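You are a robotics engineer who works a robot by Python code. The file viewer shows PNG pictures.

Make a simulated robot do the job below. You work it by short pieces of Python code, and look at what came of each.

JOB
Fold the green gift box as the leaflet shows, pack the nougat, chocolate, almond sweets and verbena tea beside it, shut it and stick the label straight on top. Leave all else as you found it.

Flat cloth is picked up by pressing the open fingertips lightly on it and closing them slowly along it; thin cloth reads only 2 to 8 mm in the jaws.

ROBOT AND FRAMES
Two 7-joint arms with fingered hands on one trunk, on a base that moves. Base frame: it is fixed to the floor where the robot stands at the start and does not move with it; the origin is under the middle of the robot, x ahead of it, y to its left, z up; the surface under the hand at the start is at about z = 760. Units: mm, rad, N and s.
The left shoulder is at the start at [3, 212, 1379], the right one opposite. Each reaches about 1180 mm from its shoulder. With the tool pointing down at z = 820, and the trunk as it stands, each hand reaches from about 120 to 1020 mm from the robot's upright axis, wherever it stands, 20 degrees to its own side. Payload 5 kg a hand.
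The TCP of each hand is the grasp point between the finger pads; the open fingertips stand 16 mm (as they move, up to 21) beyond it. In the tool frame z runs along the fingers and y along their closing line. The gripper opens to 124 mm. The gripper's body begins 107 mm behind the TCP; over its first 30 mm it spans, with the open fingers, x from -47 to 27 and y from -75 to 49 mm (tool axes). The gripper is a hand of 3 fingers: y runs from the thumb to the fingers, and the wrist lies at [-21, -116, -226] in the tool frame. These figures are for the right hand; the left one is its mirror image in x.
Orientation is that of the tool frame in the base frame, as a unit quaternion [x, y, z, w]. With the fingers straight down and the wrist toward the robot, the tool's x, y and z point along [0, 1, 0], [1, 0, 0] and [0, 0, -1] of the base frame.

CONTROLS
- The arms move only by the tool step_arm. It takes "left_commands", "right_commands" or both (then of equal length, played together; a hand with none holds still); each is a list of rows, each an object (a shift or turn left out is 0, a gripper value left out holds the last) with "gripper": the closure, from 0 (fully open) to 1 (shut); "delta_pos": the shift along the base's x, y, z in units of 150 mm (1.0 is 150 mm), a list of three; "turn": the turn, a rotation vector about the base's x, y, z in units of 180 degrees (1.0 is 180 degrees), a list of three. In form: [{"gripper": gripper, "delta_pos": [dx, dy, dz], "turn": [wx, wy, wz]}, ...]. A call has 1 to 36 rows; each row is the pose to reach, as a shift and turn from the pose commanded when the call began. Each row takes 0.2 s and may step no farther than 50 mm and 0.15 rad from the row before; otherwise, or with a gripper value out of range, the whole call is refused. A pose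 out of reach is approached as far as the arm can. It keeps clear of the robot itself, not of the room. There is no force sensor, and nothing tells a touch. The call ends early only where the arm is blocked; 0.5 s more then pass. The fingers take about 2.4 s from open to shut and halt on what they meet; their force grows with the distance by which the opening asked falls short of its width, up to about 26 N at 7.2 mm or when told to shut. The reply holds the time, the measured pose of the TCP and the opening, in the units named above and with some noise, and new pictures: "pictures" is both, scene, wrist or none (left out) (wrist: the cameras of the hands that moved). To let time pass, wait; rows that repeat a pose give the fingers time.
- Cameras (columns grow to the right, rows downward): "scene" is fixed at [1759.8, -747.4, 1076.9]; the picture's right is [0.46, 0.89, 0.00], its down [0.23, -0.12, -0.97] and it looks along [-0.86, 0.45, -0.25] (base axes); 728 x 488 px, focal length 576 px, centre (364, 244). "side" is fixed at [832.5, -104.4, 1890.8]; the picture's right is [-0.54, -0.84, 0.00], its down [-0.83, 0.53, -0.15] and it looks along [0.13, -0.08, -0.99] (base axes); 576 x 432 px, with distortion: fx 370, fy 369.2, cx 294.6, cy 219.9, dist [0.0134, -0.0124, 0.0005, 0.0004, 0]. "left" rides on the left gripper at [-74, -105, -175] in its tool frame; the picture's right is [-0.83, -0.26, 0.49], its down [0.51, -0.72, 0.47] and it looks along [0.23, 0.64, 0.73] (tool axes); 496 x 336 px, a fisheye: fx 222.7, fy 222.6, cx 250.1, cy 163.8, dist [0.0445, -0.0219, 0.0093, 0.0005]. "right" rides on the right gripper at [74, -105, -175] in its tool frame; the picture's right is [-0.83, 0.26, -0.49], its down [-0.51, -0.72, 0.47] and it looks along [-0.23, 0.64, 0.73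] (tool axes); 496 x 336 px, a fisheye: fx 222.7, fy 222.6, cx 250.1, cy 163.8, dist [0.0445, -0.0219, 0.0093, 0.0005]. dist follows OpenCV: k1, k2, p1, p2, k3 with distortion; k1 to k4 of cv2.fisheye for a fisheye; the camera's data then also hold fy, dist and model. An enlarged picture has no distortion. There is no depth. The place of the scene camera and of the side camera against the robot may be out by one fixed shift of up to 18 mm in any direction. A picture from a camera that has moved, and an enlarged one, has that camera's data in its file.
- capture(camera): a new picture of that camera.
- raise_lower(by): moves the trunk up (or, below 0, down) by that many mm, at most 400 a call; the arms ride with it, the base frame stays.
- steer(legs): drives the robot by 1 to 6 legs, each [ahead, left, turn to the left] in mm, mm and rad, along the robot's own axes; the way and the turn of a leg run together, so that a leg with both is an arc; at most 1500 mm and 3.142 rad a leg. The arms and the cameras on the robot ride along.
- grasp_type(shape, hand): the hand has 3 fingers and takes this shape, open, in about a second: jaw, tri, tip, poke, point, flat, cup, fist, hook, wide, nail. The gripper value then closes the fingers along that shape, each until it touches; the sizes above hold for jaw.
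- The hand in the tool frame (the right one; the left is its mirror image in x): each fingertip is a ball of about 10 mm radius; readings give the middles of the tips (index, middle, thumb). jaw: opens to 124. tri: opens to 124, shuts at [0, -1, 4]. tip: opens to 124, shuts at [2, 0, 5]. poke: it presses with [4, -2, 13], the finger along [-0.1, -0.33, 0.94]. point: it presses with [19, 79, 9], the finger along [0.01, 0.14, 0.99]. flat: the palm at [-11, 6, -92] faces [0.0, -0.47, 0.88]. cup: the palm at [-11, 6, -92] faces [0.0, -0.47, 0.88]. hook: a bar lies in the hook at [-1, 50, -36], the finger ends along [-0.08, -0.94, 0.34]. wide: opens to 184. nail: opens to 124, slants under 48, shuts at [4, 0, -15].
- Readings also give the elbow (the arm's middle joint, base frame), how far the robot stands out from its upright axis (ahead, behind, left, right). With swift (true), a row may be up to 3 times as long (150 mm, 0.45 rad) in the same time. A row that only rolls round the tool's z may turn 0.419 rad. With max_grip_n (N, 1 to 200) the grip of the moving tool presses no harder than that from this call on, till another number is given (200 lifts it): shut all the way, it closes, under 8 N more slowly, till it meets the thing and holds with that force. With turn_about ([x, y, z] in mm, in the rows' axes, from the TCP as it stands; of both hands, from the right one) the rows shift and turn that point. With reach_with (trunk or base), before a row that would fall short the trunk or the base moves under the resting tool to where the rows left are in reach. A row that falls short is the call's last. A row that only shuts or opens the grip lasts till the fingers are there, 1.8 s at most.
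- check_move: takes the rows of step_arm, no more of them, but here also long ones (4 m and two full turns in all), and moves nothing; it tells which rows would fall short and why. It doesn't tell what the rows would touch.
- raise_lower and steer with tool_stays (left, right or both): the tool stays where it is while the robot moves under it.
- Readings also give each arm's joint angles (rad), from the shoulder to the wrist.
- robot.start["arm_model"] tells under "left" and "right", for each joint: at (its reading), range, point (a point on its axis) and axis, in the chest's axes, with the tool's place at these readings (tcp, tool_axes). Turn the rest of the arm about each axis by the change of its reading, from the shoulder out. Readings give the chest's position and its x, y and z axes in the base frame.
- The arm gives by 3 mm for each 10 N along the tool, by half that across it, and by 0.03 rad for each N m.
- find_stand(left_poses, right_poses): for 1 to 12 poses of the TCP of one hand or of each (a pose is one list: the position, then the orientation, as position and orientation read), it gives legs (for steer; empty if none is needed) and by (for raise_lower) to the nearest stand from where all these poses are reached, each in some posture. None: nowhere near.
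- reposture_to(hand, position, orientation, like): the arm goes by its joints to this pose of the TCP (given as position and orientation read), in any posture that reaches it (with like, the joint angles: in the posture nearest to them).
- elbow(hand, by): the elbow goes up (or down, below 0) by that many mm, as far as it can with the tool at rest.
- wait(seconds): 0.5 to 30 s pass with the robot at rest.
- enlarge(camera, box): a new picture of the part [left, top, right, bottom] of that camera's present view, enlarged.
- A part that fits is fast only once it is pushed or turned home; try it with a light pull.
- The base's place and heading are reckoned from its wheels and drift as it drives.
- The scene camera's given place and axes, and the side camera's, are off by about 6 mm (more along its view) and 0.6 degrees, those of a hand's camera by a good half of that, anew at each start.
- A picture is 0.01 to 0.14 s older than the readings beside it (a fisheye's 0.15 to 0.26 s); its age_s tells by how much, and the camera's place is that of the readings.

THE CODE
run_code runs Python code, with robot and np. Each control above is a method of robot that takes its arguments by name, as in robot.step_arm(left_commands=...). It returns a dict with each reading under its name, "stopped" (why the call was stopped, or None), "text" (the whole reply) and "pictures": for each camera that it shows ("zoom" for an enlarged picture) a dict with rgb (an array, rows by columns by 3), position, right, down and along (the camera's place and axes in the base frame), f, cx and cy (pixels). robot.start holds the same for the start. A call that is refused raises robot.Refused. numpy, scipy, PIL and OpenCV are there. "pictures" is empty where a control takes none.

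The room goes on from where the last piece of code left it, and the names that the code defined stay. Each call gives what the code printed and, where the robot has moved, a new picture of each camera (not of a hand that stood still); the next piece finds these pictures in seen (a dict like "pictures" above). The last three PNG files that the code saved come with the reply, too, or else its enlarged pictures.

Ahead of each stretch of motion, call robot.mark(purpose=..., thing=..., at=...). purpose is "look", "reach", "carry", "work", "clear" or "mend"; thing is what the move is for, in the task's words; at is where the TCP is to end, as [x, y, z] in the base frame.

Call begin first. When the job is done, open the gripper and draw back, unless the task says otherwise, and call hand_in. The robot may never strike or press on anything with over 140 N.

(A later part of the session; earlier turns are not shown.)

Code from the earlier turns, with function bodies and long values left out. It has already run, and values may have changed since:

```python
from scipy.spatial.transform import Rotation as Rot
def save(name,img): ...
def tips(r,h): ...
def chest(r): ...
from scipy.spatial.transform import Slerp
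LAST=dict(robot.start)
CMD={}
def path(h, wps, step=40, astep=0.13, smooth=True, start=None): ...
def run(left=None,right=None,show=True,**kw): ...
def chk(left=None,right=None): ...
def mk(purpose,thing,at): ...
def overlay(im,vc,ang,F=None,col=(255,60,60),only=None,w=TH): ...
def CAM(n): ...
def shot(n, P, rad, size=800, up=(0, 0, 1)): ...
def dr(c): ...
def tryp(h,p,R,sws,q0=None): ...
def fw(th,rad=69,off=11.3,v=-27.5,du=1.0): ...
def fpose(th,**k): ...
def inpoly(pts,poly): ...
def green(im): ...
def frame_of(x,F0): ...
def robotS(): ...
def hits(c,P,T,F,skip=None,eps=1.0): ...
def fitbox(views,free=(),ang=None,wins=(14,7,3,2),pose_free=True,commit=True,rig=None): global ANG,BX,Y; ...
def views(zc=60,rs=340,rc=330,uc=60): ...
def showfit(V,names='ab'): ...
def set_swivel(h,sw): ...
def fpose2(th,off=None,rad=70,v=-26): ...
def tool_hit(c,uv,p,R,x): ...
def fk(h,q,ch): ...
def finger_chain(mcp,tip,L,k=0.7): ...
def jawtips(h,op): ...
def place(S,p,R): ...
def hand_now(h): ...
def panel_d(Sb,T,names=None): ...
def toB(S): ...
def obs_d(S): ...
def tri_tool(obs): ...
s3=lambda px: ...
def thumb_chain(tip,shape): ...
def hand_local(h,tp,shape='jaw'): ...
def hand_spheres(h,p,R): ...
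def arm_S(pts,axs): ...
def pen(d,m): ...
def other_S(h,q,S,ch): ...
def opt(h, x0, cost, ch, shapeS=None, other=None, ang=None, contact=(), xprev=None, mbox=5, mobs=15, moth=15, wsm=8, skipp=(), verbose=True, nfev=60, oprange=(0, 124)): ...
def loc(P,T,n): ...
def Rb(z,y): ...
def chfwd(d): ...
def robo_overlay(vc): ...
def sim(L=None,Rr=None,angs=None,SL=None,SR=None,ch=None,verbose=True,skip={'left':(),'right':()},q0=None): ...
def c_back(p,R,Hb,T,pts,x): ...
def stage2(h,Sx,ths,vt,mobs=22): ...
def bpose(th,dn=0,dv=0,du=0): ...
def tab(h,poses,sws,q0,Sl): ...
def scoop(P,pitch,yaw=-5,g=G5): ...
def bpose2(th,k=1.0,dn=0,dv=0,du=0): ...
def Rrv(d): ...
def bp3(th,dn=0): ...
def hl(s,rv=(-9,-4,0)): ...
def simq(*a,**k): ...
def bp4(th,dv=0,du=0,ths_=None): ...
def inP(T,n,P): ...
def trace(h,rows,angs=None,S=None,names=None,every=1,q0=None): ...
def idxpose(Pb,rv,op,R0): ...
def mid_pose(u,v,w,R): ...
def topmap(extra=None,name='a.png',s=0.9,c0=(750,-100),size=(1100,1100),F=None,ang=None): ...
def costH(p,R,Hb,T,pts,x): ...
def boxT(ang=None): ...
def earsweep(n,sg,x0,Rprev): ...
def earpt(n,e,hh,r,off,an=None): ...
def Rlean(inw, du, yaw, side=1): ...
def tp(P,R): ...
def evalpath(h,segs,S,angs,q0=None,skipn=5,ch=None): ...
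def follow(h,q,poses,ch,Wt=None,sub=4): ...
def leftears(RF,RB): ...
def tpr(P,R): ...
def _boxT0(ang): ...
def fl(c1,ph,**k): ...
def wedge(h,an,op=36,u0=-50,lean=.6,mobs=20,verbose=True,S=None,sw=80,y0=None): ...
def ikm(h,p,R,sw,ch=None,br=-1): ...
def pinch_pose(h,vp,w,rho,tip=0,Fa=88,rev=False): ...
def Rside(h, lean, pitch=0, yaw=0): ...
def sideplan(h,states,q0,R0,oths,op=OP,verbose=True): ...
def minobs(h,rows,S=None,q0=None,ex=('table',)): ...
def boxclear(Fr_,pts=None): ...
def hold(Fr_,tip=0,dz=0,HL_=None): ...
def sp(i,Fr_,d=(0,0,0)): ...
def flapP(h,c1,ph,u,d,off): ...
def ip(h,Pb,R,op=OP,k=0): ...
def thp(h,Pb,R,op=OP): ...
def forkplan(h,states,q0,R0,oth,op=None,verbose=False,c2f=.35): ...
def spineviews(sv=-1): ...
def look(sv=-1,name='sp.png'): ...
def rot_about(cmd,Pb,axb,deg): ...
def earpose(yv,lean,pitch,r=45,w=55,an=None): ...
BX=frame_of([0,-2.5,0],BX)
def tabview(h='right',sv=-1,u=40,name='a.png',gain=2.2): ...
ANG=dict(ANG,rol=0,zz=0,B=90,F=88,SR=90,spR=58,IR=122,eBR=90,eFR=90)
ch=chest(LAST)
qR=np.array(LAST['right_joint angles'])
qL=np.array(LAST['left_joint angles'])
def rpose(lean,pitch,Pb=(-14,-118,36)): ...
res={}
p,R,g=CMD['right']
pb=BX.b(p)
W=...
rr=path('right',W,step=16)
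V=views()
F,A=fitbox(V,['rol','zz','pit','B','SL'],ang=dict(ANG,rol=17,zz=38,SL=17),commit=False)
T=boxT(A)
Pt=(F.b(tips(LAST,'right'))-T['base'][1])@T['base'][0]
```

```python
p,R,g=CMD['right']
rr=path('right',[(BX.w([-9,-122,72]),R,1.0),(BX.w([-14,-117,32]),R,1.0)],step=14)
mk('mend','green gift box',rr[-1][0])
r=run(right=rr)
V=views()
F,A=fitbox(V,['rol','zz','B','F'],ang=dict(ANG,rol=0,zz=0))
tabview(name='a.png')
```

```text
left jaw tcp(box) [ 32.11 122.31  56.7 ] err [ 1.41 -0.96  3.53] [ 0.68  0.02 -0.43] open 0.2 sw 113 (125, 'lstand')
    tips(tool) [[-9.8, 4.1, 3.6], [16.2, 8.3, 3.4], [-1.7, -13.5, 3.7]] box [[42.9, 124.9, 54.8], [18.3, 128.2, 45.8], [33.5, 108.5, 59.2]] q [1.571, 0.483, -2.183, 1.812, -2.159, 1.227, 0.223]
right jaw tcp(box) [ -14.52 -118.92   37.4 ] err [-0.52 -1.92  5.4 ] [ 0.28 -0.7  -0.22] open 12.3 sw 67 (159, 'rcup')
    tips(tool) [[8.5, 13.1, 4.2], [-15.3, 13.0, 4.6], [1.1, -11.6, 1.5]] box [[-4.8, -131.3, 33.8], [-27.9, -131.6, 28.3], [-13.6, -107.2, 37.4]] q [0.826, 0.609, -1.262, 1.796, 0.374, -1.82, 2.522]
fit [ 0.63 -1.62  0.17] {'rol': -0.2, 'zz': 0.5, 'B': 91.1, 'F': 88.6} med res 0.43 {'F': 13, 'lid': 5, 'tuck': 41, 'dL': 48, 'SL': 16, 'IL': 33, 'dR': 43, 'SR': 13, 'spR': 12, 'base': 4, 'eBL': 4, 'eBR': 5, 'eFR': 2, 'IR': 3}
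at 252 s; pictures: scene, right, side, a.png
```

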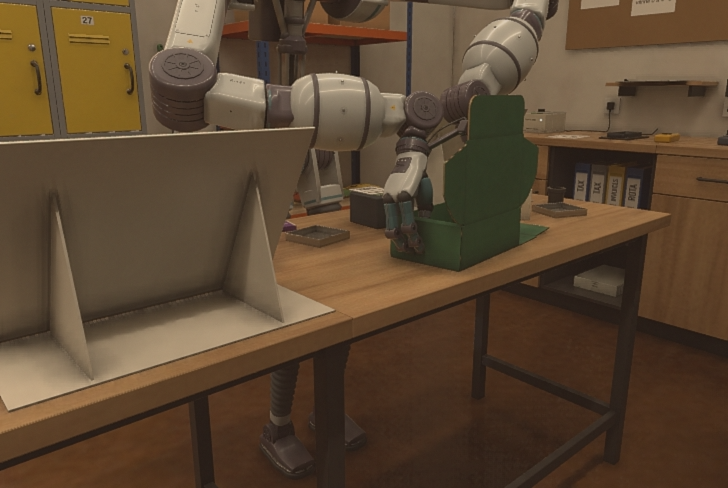

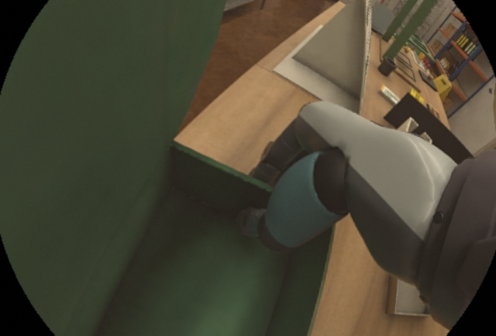

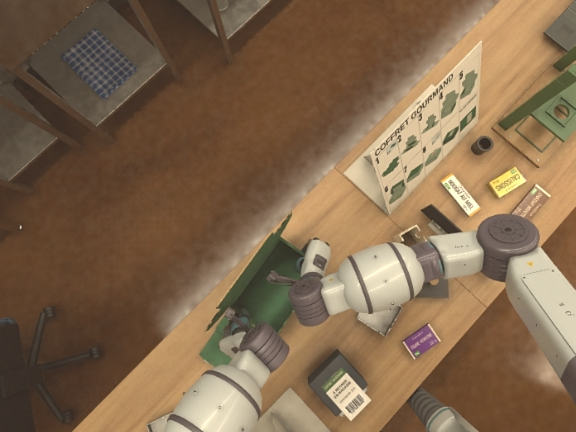

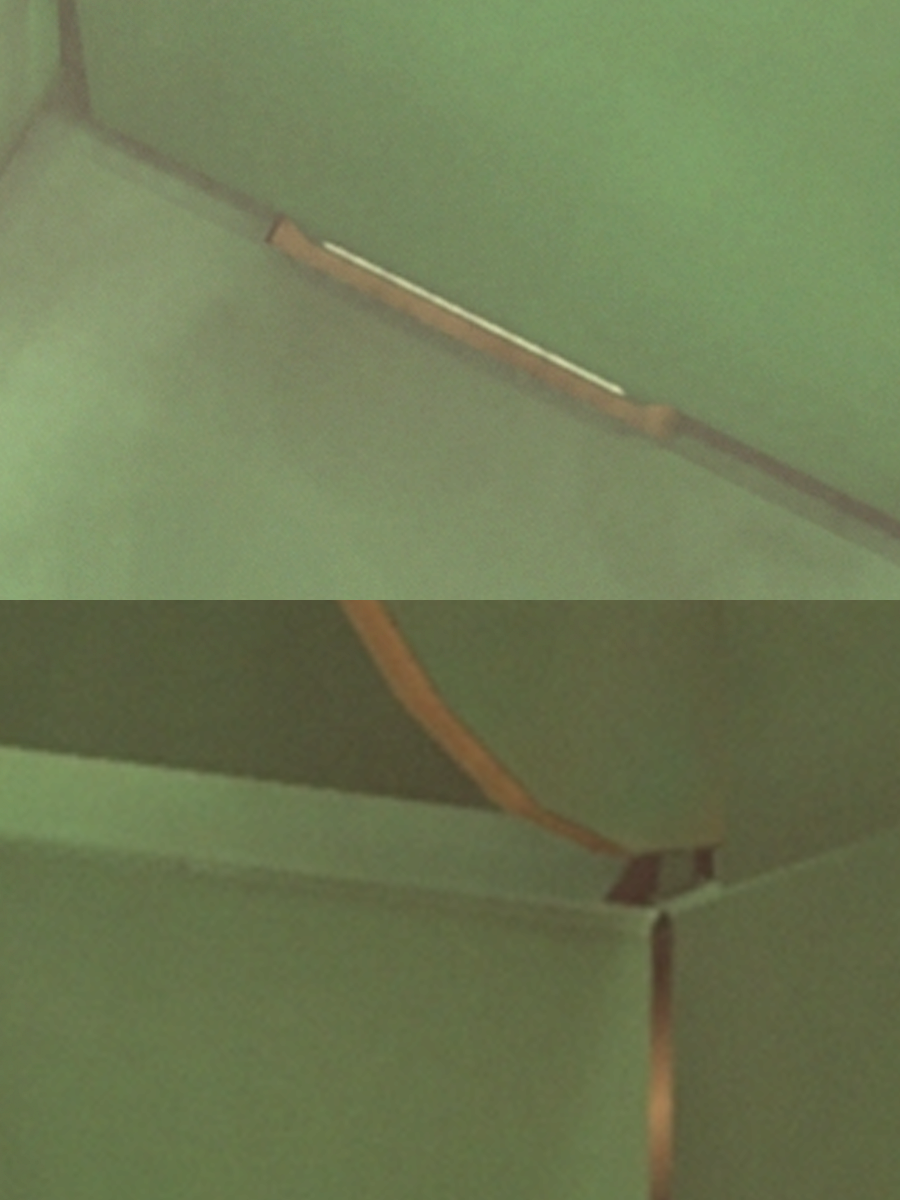

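```python
p,R,g=CMD['right'];pl,Rl,gl=CMD['left']
rl=[[pl+[0,0,2],Rl,1-16/124],[pl+[0,0,3],Rl,1-30/124]]
rr=[[p+[0,0,1],R,1.0],[p+[0,0,2],R,1-20/124],[p+[0,0,5],R,1-64/124]]
mk('clear','right side wall',rr[-1][0])
r=run(left=rl,right=rr)
V=views()
F,A=fitbox(V,['rol','zz','B','F','SR'],ang=dict(ANG,rol=0,zz=0))
tabview(name='a.png');look()
```

```text
left jaw tcp(box) [ 31.68 125.3   54.7 ] err [ 1.25  0.51 -1.47] [ 0.13 -0.04 -0.13] open 29.5 sw 112 (123, 'lcup')
    tips(tool) [[-9.4, 23.4, 4.9], [15.9, 24.7, 5.1], [-0.4, -25.7, 3.6]] box [[44.2, 145.0, 43.9], [20.2, 145.3, 35.8], [30.7, 100.4, 61.9]] q [1.571, 0.492, -2.182, 1.82, -2.169, 1.223, 0.234]
right jaw tcp(box) [ -16.13 -115.38   37.  ] err [-1.16 -0.04  0.  ] [ 0.32 -0.37  0.03] open 66.1 sw 67 (160, 'rcup')
    tips(tool) [[6.8, 41.9, 5.2], [-15.8, 42.2, 4.5], [0.4, -46.9, 2.3]] box [[-6.6, -156.3, 29.0], [-28.8, -157.1, 24.9], [-17.3, -68.5, 39.8]] q [0.826, 0.611, -1.26, 1.801, 0.377, -1.824, 2.52]
fit [ 0.17 -6.05  0.43] {'rol': -0.1, 'zz': -0.1, 'B': 86.1, 'F': 88.5, 'SR': 87.2} med res 0.34 {'F': 16, 'B': 3, 'lid': 5, 'tuck': 50, 'dL': 52, 'SL': 15, 'IL': 32, 'dR': 46, 'SR': 11, 'spR': 12, 'IR': 2}
at 254 s; pictures: scene, right, left, side, a.png, sp.png
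```

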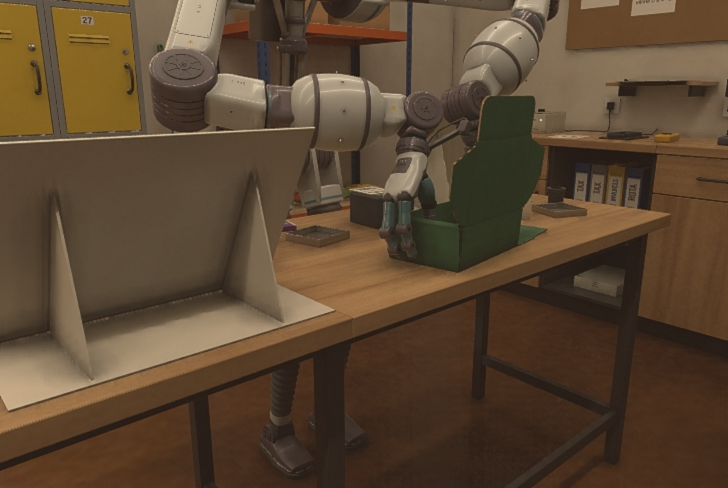

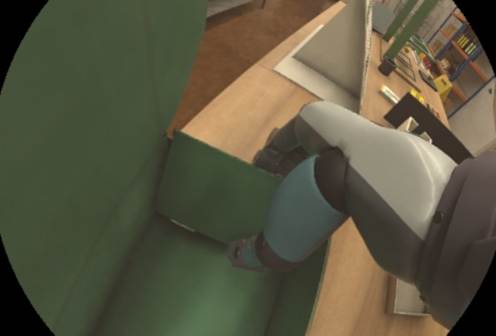

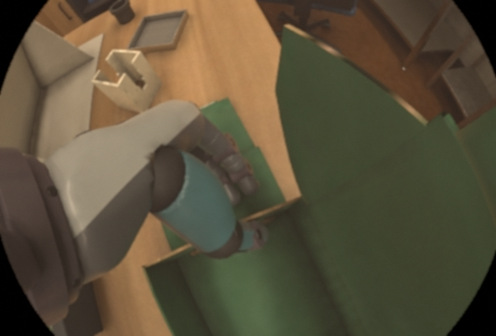

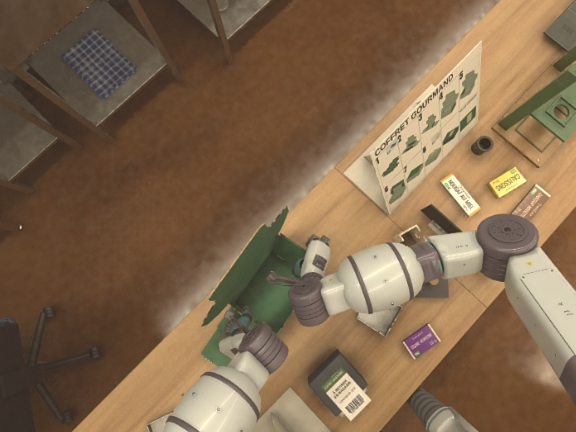

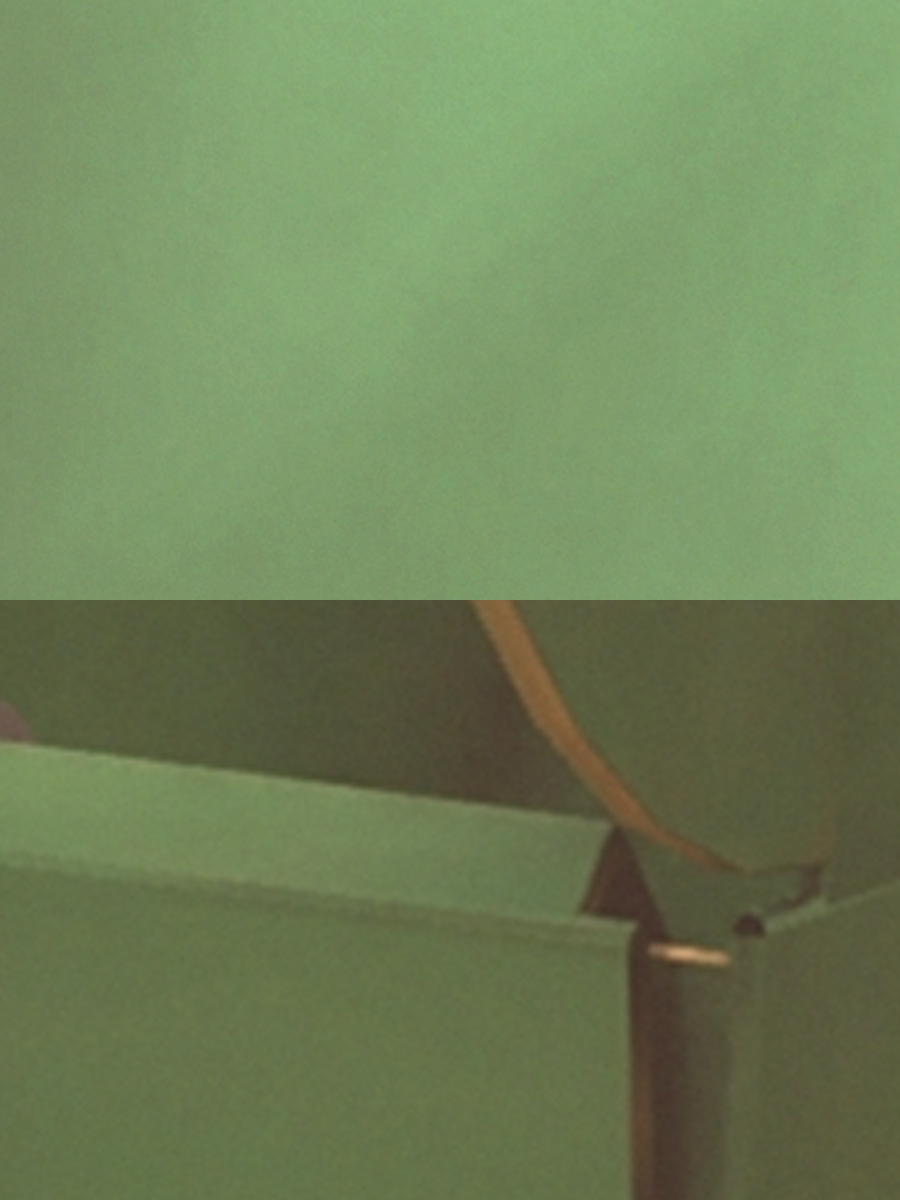

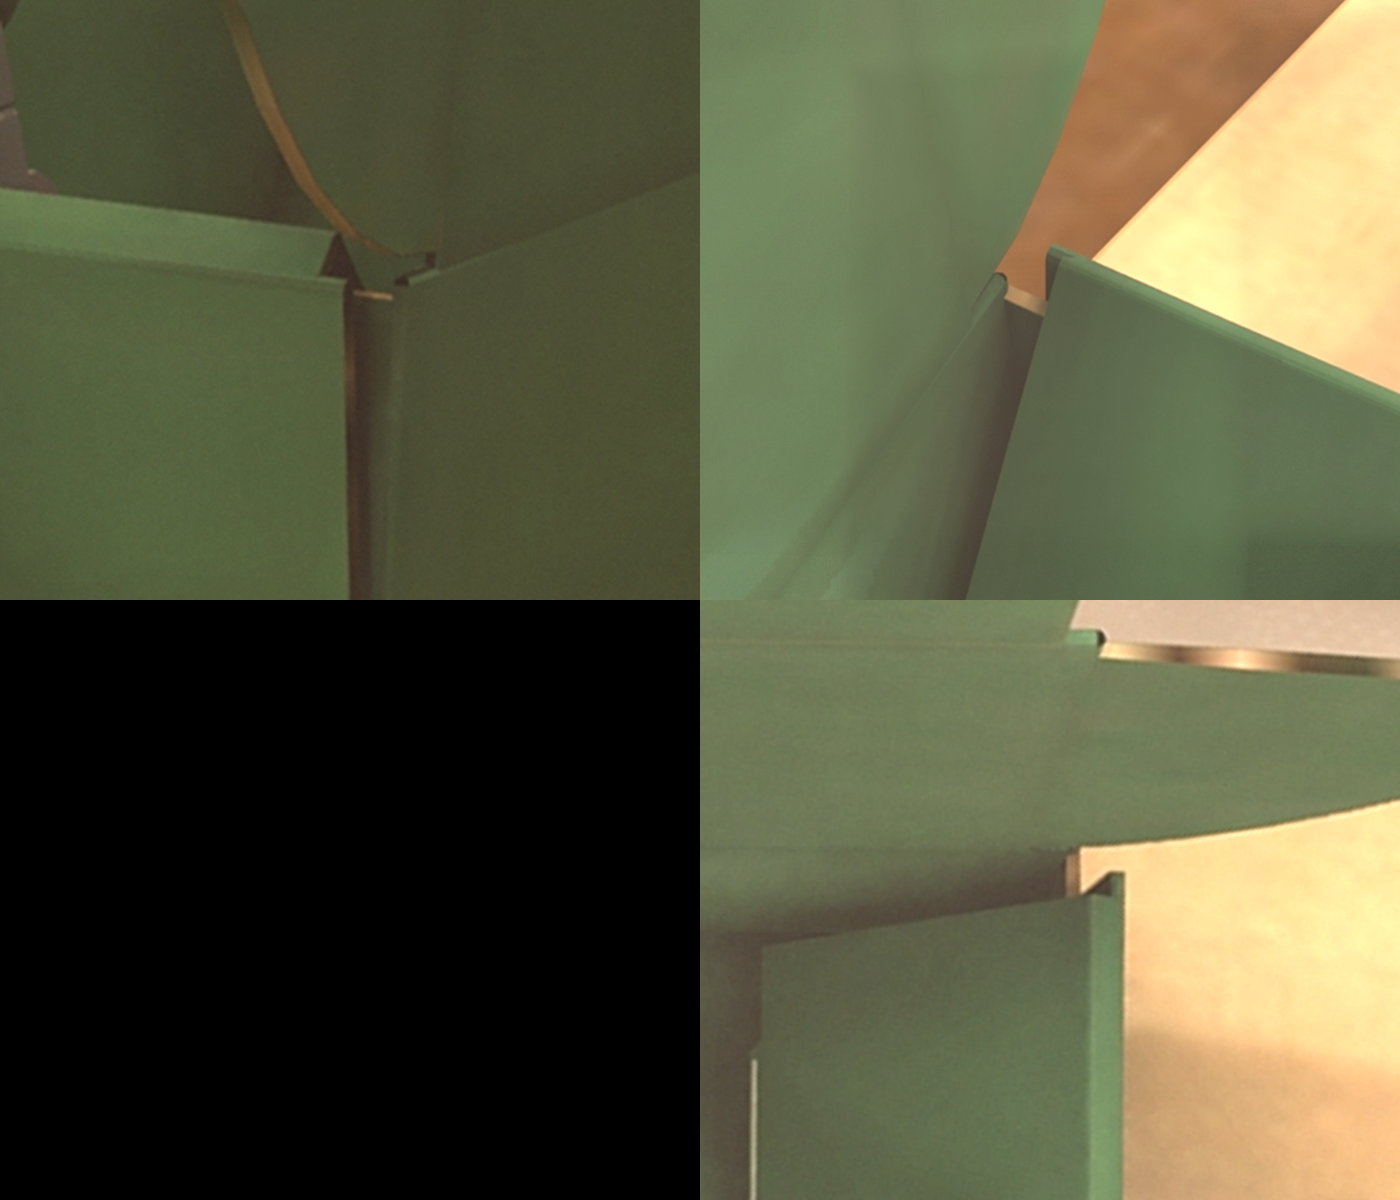

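```python
ANG=dict(ANG,spR=36,IR=108,rol=0,zz=0)
p,R,g=CMD['right'];pb=BX.b(p);print(pb)
R2=Rot.from_rotvec(BX.R[:,0]*np.radians(3)).as_matrix()@R
def thumb_at(Pb,R,op=0): return [BX.w(Pb)-R@jawtips('right',op)[2],R,1-op/124]
a=thumb_at([-5,-120.5,109],R2)
W=[(BX.w([-13,-113,70]),R,1-60/124),(BX.w([-9,-120,102]),R2,1-48/124),(a[0]+[0,0,3],R2,1-20/124),a]
rr=path('right',W,step=25)+[a]
sim(None,rr)
mk('work','right side wall',thumb_at([-5,-114.5,90],R2)[0])
r=run(right=rr)
V=views()
F,A=fitbox(V,['B','F','SR'],ang=ANG)
vv=shot('right',BX.w([0,-120,90]),45,size=(800,700));v2=shot('scene',BX.w([0,-120,90]),45,size=(800,700))
save('a.png',np.clip(np.hstack([vv['rgb'],v2['rgb']]).astype(float)*1.5,0,255).astype(np.uint8))
print(BX.b(tips(LAST,'right')))
```

```text
[ -15.95 -109.17   37.  ]
left obs (47, 0, 8, 'table') box (1, 0, 16, 'eBL') ikerr 0.0 lim 0.38 |q6|min 1.22 sw end 112 q [ 1.57  0.49 -2.18  1.82 -2.17  1.22  0.24]
right obs (57, 0, 8, 'table') box (9, 7, 16, 'spR') ikerr 0.0 lim 0.13 |q6|min 1.86 sw end 67 q [ 0.88  0.67 -1.18  1.89  0.49 -1.87  2.47]
between 36 at 0 of 9
left jaw tcp(box) [ 32.01 130.23  55.1 ] err [ 0.78 -0.39 -1.07] [ 0.13 -0.04 -0.13] open 29.5 sw 112 (123, 'lstand')
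    tips(tool) [[-9.4, 23.4, 4.9], [15.9, 24.7, 5.1], [-0.4, -25.7, 3.6]] box [[44.7, 149.8, 44.3], [20.7, 150.3, 36.2], [30.8, 105.3, 62.3]] q [1.573, 0.492, -2.182, 1.822, -2.169, 1.225, 0.234]
right jaw tcp(box) [  -5.05 -130.85  112.  ] err [ 0.21 -0.01  1.62] [-0.04 -0.16 -0.12] open 0.0 sw 67 (185, 'leaflet')
    tips(tool) [[6.7, 6.1, 4.9], [-14.9, 3.3, 2.6], [-1.2, -5.4, 2.3]] box [[2.7, -136.1, 107.7], [-19.0, -133.7, 105.9], [-5.9, -125.2, 110.3]] q [0.89, 0.674, -1.183, 1.895, 0.49, -1.878, 2.473]
fit [ 0.08 -0.39  0.03] {'B': 86.1, 'F': 88.4, 'SR': 84.2} med res 0.38 {'F': 22, 'B': 3, 'lid': 5, 'tuck': 50, 'dL': 52, 'SL': 15, 'IL': 33, 'dR': 46, 'SR': 17, 'spR': 11, 'IR': 9, 'eFR': 1}
[[   2.55 -135.73  107.74]
 [ -19.14 -133.33  105.89]
 [  -6.09 -124.77  110.34]]
at 258 s; pictures: scene, right, side, a.png
```

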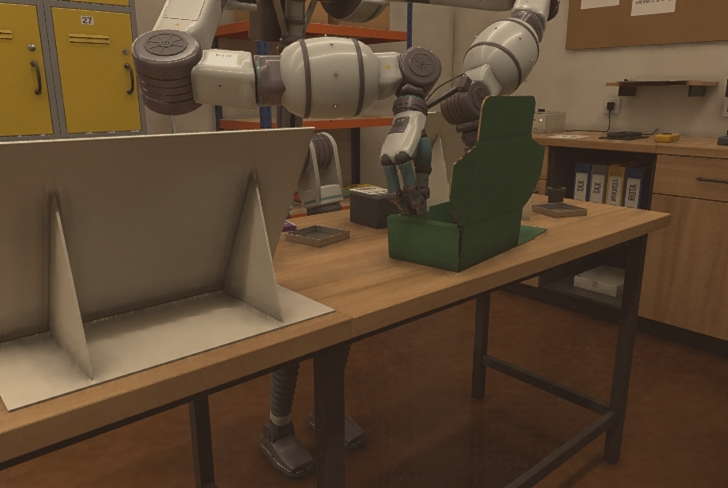

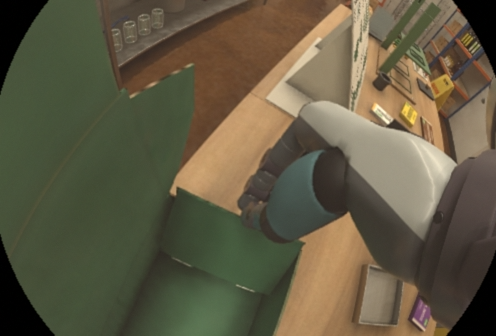

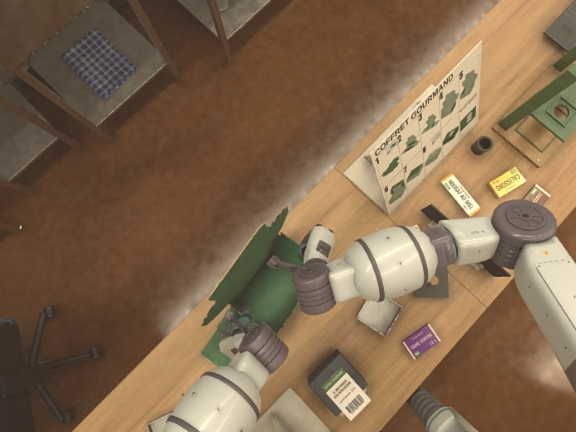

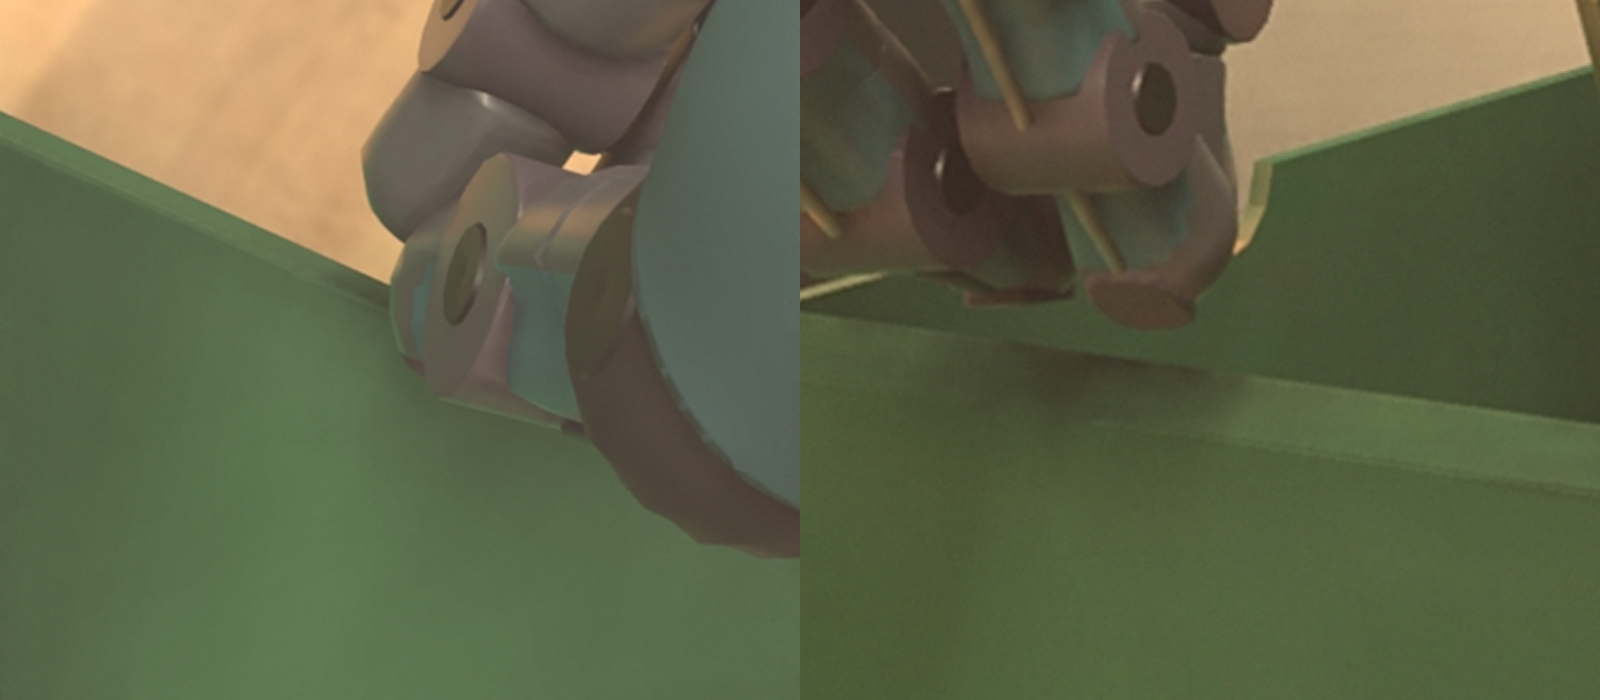

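```python
p,R,g=CMD['right'];pb=BX.b(p);print(pb)
W=[(BX.w([-5,-126,102]),R,1.),(BX.w([-5,-122,98]),R,1.),(BX.w([-5,-118,93]),R,1.)]
rr=path('right',W,step=4,smooth=False)
r=run(right=rr)
V=views()
F,A=fitbox(V,['B','F','SR'],ang=dict(ANG,SR=89,spR=70))
vv=shot('right',BX.w([20,-110,50]),90,size=(800,700));v2=shot('scene',BX.w([35,-120,85]),60,size=(800,700))
save('a.png',np.clip(np.hstack([vv['rgb'],v2['rgb']]).astype(float)*1.7,0,255).astype(np.uint8))
print(BX.b(tips(LAST,'right')))
```

```text
[  -5.42 -130.45  110.38]
left jaw tcp(box) [ 31.39 130.97  52.9 ] err [ 0.17 -0.02 -3.27] [ 0.16  0.07 -0.15] open 29.5 sw 112 (122, 'lstand')
    tips(tool) [[-9.4, 23.4, 4.9], [15.9, 24.7, 5.1], [-0.4, -25.7, 3.6]] box [[44.1, 150.5, 42.1], [20.1, 151.1, 34.1], [30.2, 106.0, 60.1]] q [1.571, 0.492, -2.182, 1.82, -2.169, 1.223, 0.234]
right jaw tcp(box) [  -4.29 -120.    102.2 ] err [ 0.71 -2.    9.2 ] [-0.04 -0.16 -0.12] open 0.0 sw 66 (192, 'leaflet')
    tips(tool) [[6.7, 6.1, 4.9], [-15.9, 0.7, 0.9], [-0.6, -5.9, 2.0]] box [[3.5, -125.3, 97.9], [-19.6, -120.6, 97.9], [-4.7, -113.9, 101.0]] q [0.878, 0.651, -1.189, 1.876, 0.473, -1.874, 2.478]
fit [-0.2  -0.14 -0.03] {'B': 86.0, 'F': 88.4, 'SR': 89.8} med res 0.38 {'F': 20, 'B': 2, 'lid': 5, 'tuck': 50, 'dL': 52, 'SL': 15, 'IL': 33, 'dR': 46, 'SR': 16, 'spR': 10, 'base': 3, 'eBL': 1, 'eFR': 8, 'IR': 2}
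[[   3.75 -125.13   97.94]
 [ -19.36 -120.43   97.92]
 [  -4.39 -113.73  101.03]]
at 260 s; pictures: scene, right, side, a.png
```

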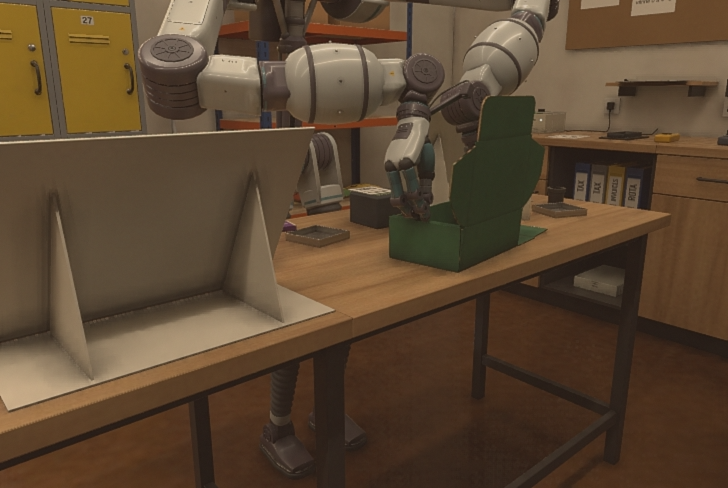

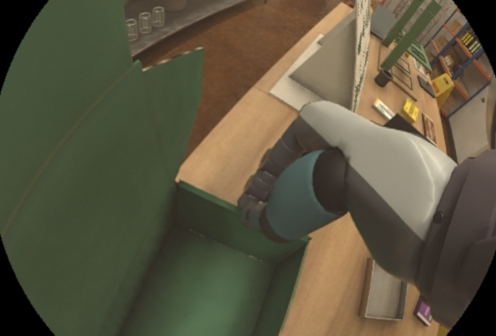

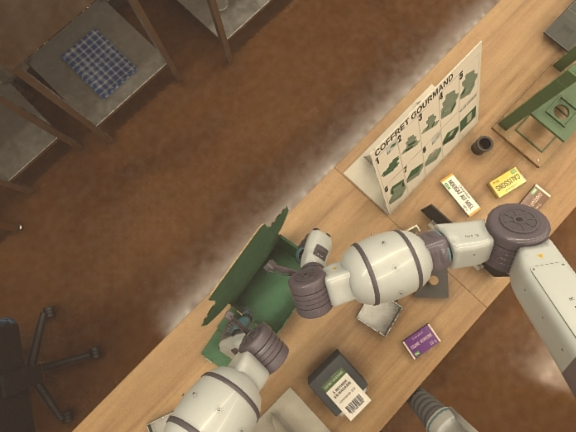

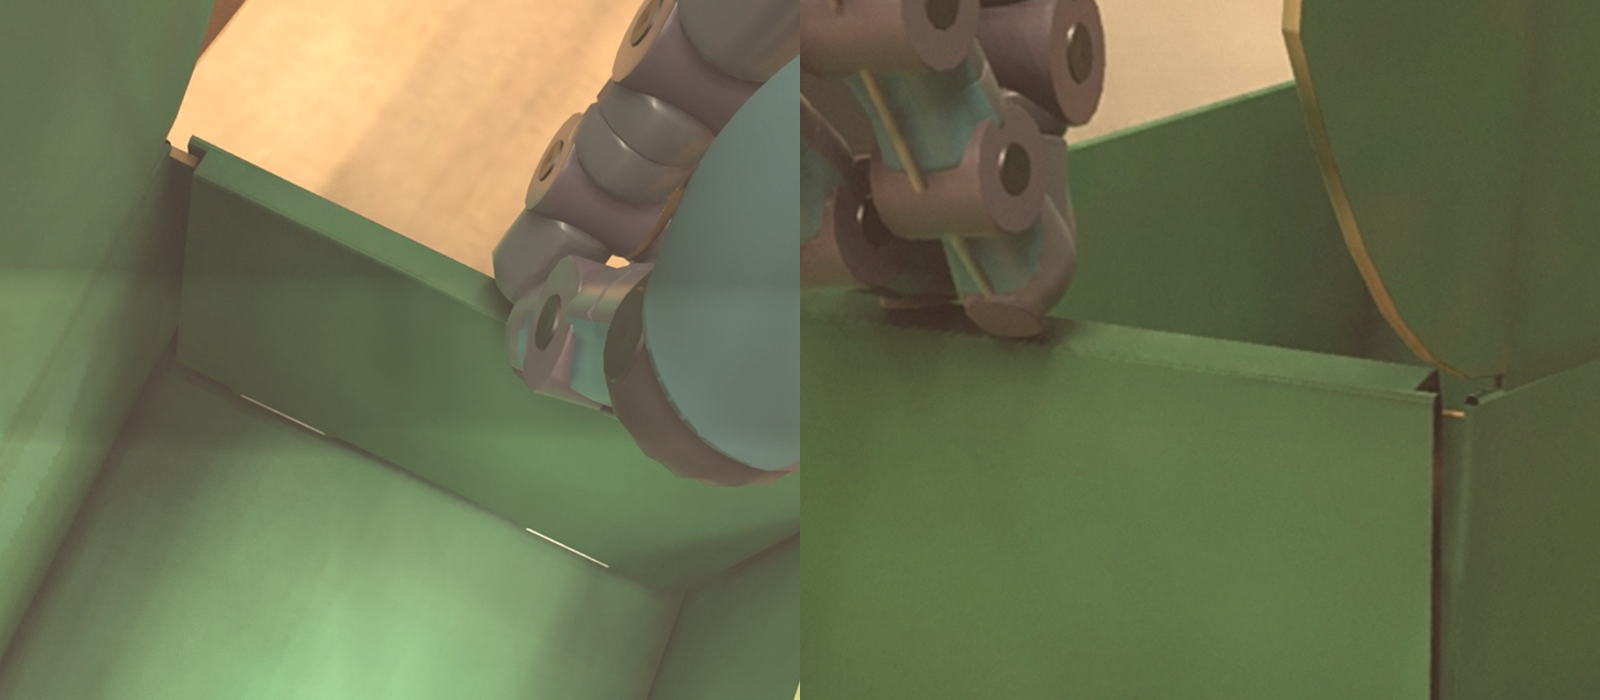

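```python
tabview(name='a.png')
v1=shot('side',BX.w([40,-113,20]),30,size=(700,700));v2=shot('right',BX.w([-40,-113,4]),30,size=(700,700))
save('b.png',np.clip(np.hstack([v1['rgb']*2.6,v2['rgb']*2.2]),0,255).astype(np.uint8))
print(BX.b(CAM('right')['position']),BX.b(CAM('side')['position']))
```

```text
[ 28.63 -43.58 301.52] [ -34.63  -41.21 1123.78]
at 260 s; pictures: a.png, b.png
```

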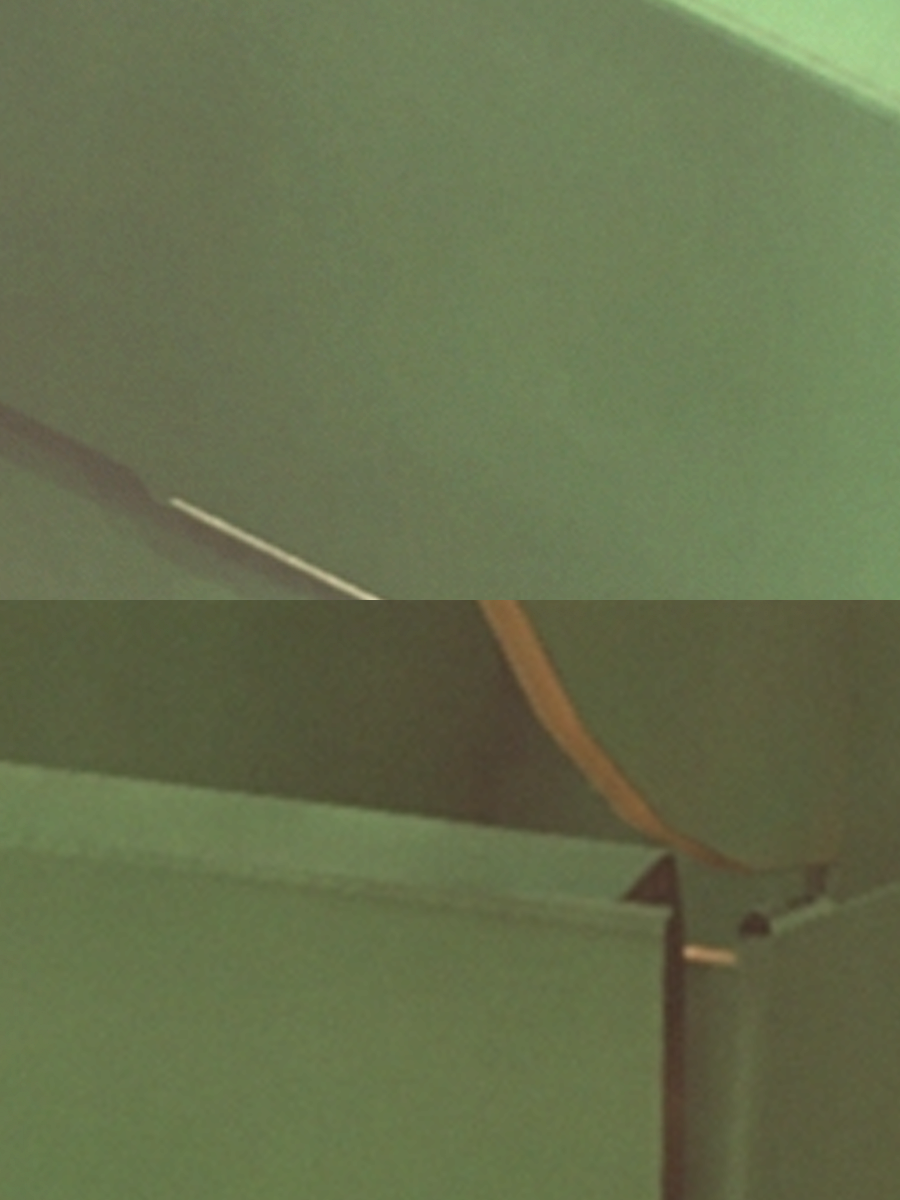

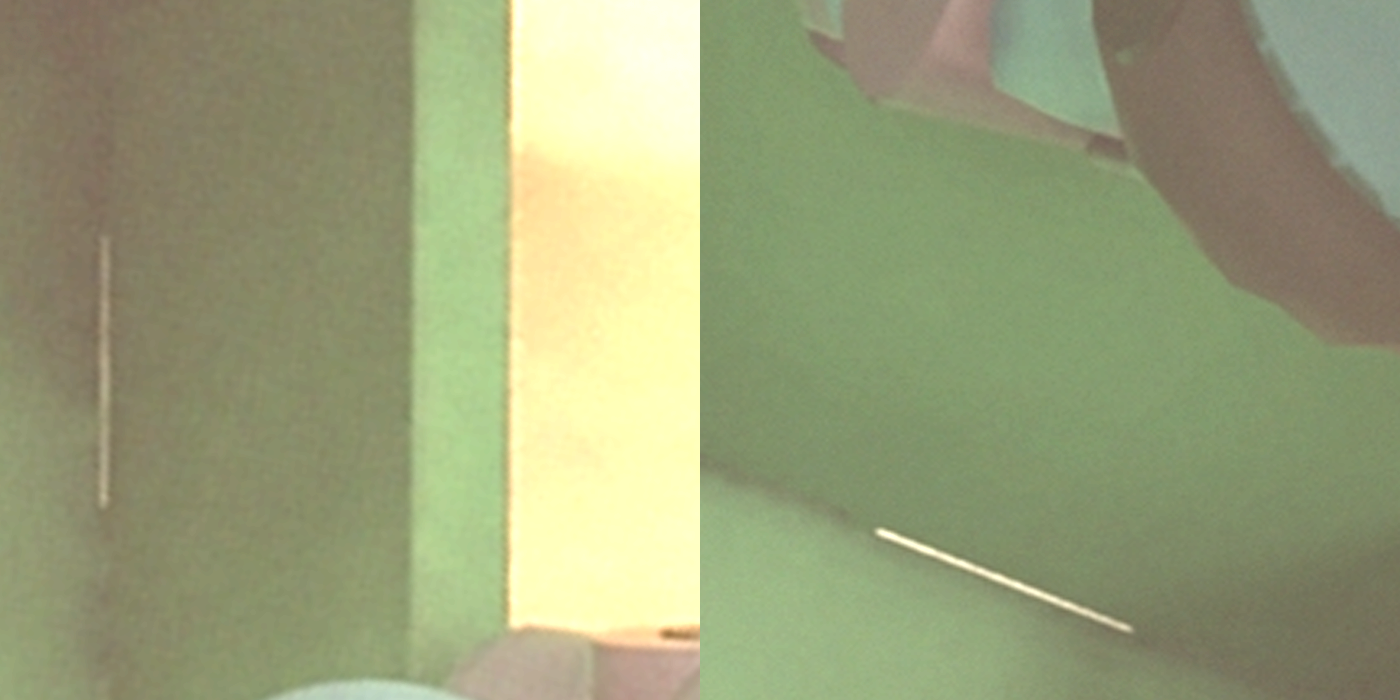

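```python
ANG=dict(ANG,spR=66,IR=98,SR=90)
ch=chest(LAST);qR=np.array(LAST['right_joint angles']);qL=np.array(LAST['left_joint angles'])
oR=other_S('right',qR,hand_local('right',LAST['right_fingertips'],'jaw'),ch)
an=dict(ANG,spR=80,IR=100)
def cost(p,R,Hb,T,pts,x):
    zb=BX.R.T@R[:,2];front=Hb[[0,8,16],1].min()
    return np.r_[(front+105)*3,(Hb[8,0]-0)*.15,(Hb[8,2]-38)*.4,Rot.from_matrix(R@CMD['left'][1].T).as_rotvec()*25]
x,pP,RP,Hb=opt('left',np.r_[qL,0.08],cost,ch,other=oR,ang=an,contact=[(i,-3) for i in (0,1,8,9,16,17)],mbox=10,mobs=25,moth=32,wsm=2,oprange=(8,8))
print(Hb[[0,8,16],:3].round().tolist(),'z',BX.R.T@RP[:,2],'y',BX.R.T@RP[:,1],BX.b(pP))
p,R,g=CMD['left']
Rm=Slerp([0,1],Rot.from_matrix([R,RP]))([.25,.7]).as_matrix()
W=[(p-R[:,2]*48,R,1-30/124),(BX.w([12,85,118]),Rm[0],1-22/124),(BX.w([8,0,88]),Rm[1],1-12/124),(pP+BX.R@[0,38,8],RP,1-8/124),(pP+BX.R@[0,18,1],RP,None)]
rl=path('left',W,step=30)
sim(rl,None);trace('left',rl);chk(rl+[[pP,RP,1-8/124]])
```

```text
q [ 1.31  0.42 -1.91  1.62 -2.42  0.64  0.33  0.08] sw 96 | box 9 s2 B | obs 12 s12 table | oth 31 wrist [-45.  55. 241.]
[[59.0, -93.0, 47.0], [36.0, -97.0, 41.0], [46.0, -104.0, 70.0]] z [ 0.24 -0.9  -0.37] y [ 0.15  0.41 -0.9 ] [ 47.85 -95.97  58.8 ]
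left obs (33, 10, 12, 'table') box (6, 0, 16, 'eBL') ikerr 0.0 lim 0.38 |q6|min 0.61 sw end 99 q [ 1.35  0.45 -1.96  1.65 -2.43  0.61  0.36]
right obs (99, 0, 0, 'table') box (-7, 0, 8, 'spR') ikerr 0.0 lim 0.15 |q6|min 1.86 sw end 66 q [ 0.87  0.64 -1.2   1.86  0.47 -1.86  2.48]
between 34 at 6 of 11
0 g0.76 sw112 q6 1.25 e0 table 55 s8 i [ 33. 169.  73.] t [ 20. 124.  91.] [('eBL', 6, 16), ('eFL', 26, 16), ('tuck', 51, 32)]
1 g0.76 sw112 q6 1.25 e0 table 72 s8 i [ 29. 170.  89.] t [ 16. 126. 109.] [('eBL', 23, 16), ('eFL', 37, 16), ('dL', 49, 0)]
2 g0.79 sw111 q6 1.21 e0 table 82 s8 i [ 27. 144. 100.] t [ 14. 105. 120.] [('eBL', 22, 0), ('eFL', 24, 8), ('dL', 45, 0)]
3 g0.82 sw109 q6 1.17 e0 table 86 s10 i [ 24. 108. 105.] t [ 11.  73. 127.] [('eBL', 19, 0), ('eFL', 20, 10), ('lid', 49, 0)]
4 g0.84 sw107 q6 1.10 e0 table 82 s10 i [ 21.  78. 102.] t [  8.  48. 125.] [('eFL', 21, 11), ('eBL', 23, 10), ('lid', 51, 0)]
5 g0.87 sw106 q6 1.02 e0 table 70 s10 i [18. 49. 92.] t [  5.  23. 116.] [('eFL', 16, 12), ('eBL', 22, 12), ('lid', 54, 0)]
6 g0.89 sw104 q6 0.93 e0 table 56 s10 i [17. 21. 81.] t [  5.  -1. 104.] [('eFL', 21, 14), ('eBL', 34, 13), ('F', 47, 14)]
7 g0.91 sw102 q6 0.83 e0 table 46 s10 i [23. -4. 72.] t [ 11. -21.  95.] [('eFL', 23, 15), ('eBL', 33, 7), ('base', 43, 10)]
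8 g0.92 sw102 q6 0.73 e0 table 35 s12 i [ 41. -27.  64.] t [ 29. -41.  88.] [('B', 28, 2), ('base', 32, 12), ('lid', 34, 0)]
9 g0.93 sw101 q6 0.63 e0 table 23 s12 i [ 57. -50.  57.] t [ 45. -62.  80.] [('B', 12, 2), ('tuck', 18, 32), ('base', 20, 12)]
10 g0.94 sw99 q6 0.61 e0 table 13 s12 i [ 59. -75.  48.] t [ 46. -86.  71.] [('B', 10, 2), ('base', 11, 12), ('IR', 11, 8)]
check: every row is in reach
left fingertips at the last pose, as now bent (base frame): [[952.0, -103.0, 796.0], [931.0, -116.0, 789.0], [945.0, -129.0, 839.0]]
at 260 s; pictures: scene, side
```

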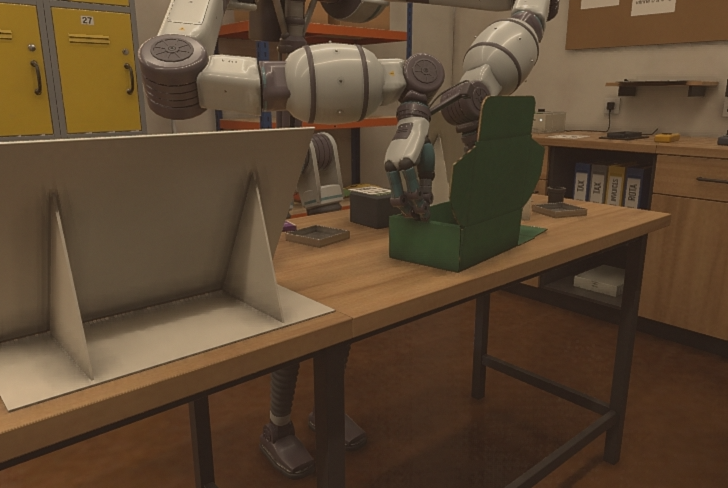

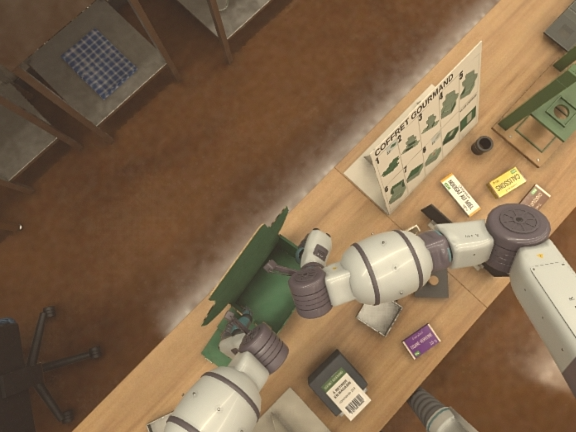

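```python
TC={'right':np.array([[6.7,6.1,4.9],[-14.9,3.3,2.6],[-1.2,-5.4,2.3]])};TC['left']=TC['right']*[-1,1,1]
def tipsb(h,p,R,T=None): return BX.b(p+((TC[h] if T is None else T)@R.T))
pF=pP+BX.R@[-6,0,-3];tb=tipsb('left',pF,RP);pF=pF+BX.R@[0,-103.5-tb[:,1].min(),0];print(tipsb('left',pF,RP),BX.b(pF))
p,R,g=CMD['left']
W=[(p-R[:,2]*48+BX.R@[0,-4,0],R,1-30/124),(BX.w([12,85,120]),Rm[0],1-18/124),(BX.w([10,0,90]),Rm[1],1.0),(pF+BX.R@[0,42,7],RP,1.0),(pF+BX.R@[0,20,1],RP,None)]
rl=path('left',W,step=30);rl+=path('left',[(pF,RP,1.)],step=6,start=rl[-1])
sim(rl,None)
mk('work','right side wall',pF)
r=run(left=rl)
tabview(name='a.png')
v1=shot('side',BX.w([-40,-113,20]),30,size=(700,700));v2=shot('right',BX.w([-40,-113,4]),30,size=(700,700))
save('b.png',np.clip(np.hstack([v1['rgb']*2.6,v2['rgb']*2.2]),0,255).astype(np.uint8))
```

```text
[[  50.4   -99.82   50.11]
 [  28.72 -102.42   48.33]
 [  40.43 -103.5    59.52]] [ 41.85 -99.02  55.8 ]
left obs (32, 13, 12, 'table') box (-11, 13, 8, 'IR') ikerr 0.0 lim 0.39 |q6|min 0.62 sw end 98 q [ 1.33  0.41 -1.95  1.63 -2.44  0.63  0.38]
right obs (99, 0, 0, 'table') box (-7, 0, 8, 'spR') ikerr 0.0 lim 0.15 |q6|min 1.86 sw end 66 q [ 0.87  0.64 -1.2   1.86  0.47 -1.86  2.48]
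between 21 at 13 of 14
left jaw tcp(box) [ 42.06 -95.59  53.4 ] err [ 0.21  3.43 -2.4 ] [ 0.15 -0.18 -0.43] open 0.0 sw 98 (105, 'lstand')
    tips(tool) [[-12.3, 5.3, 5.1], [15.7, 1.9, 2.8], [0.4, -4.6, 2.2]] box [[55.9, -96.1, 49.7], [28.0, -99.8, 46.9], [41.5, -99.5, 56.6]] q [1.326, 0.415, -1.948, 1.628, -2.447, 0.628, 0.375]
right jaw tcp(box) [  -4.19 -119.25  100.2 ] err [ 0.54 -1.38  7.2 ] [-0.19 -0.26 -0.03] open 0.0 sw 66 (192, 'div')
    tips(tool) [[6.7, 6.1, 4.9], [-15.5, 1.4, 2.5], [-1.5, -4.6, 3.2]] box [[3.6, -124.5, 96.0], [-18.8, -120.3, 94.3], [-5.2, -114.2, 97.5]] q [0.876, 0.651, -1.19, 1.876, 0.471, -1.874, 2.48]
at 263 s; pictures: scene, left, side, a.png, b.png
```

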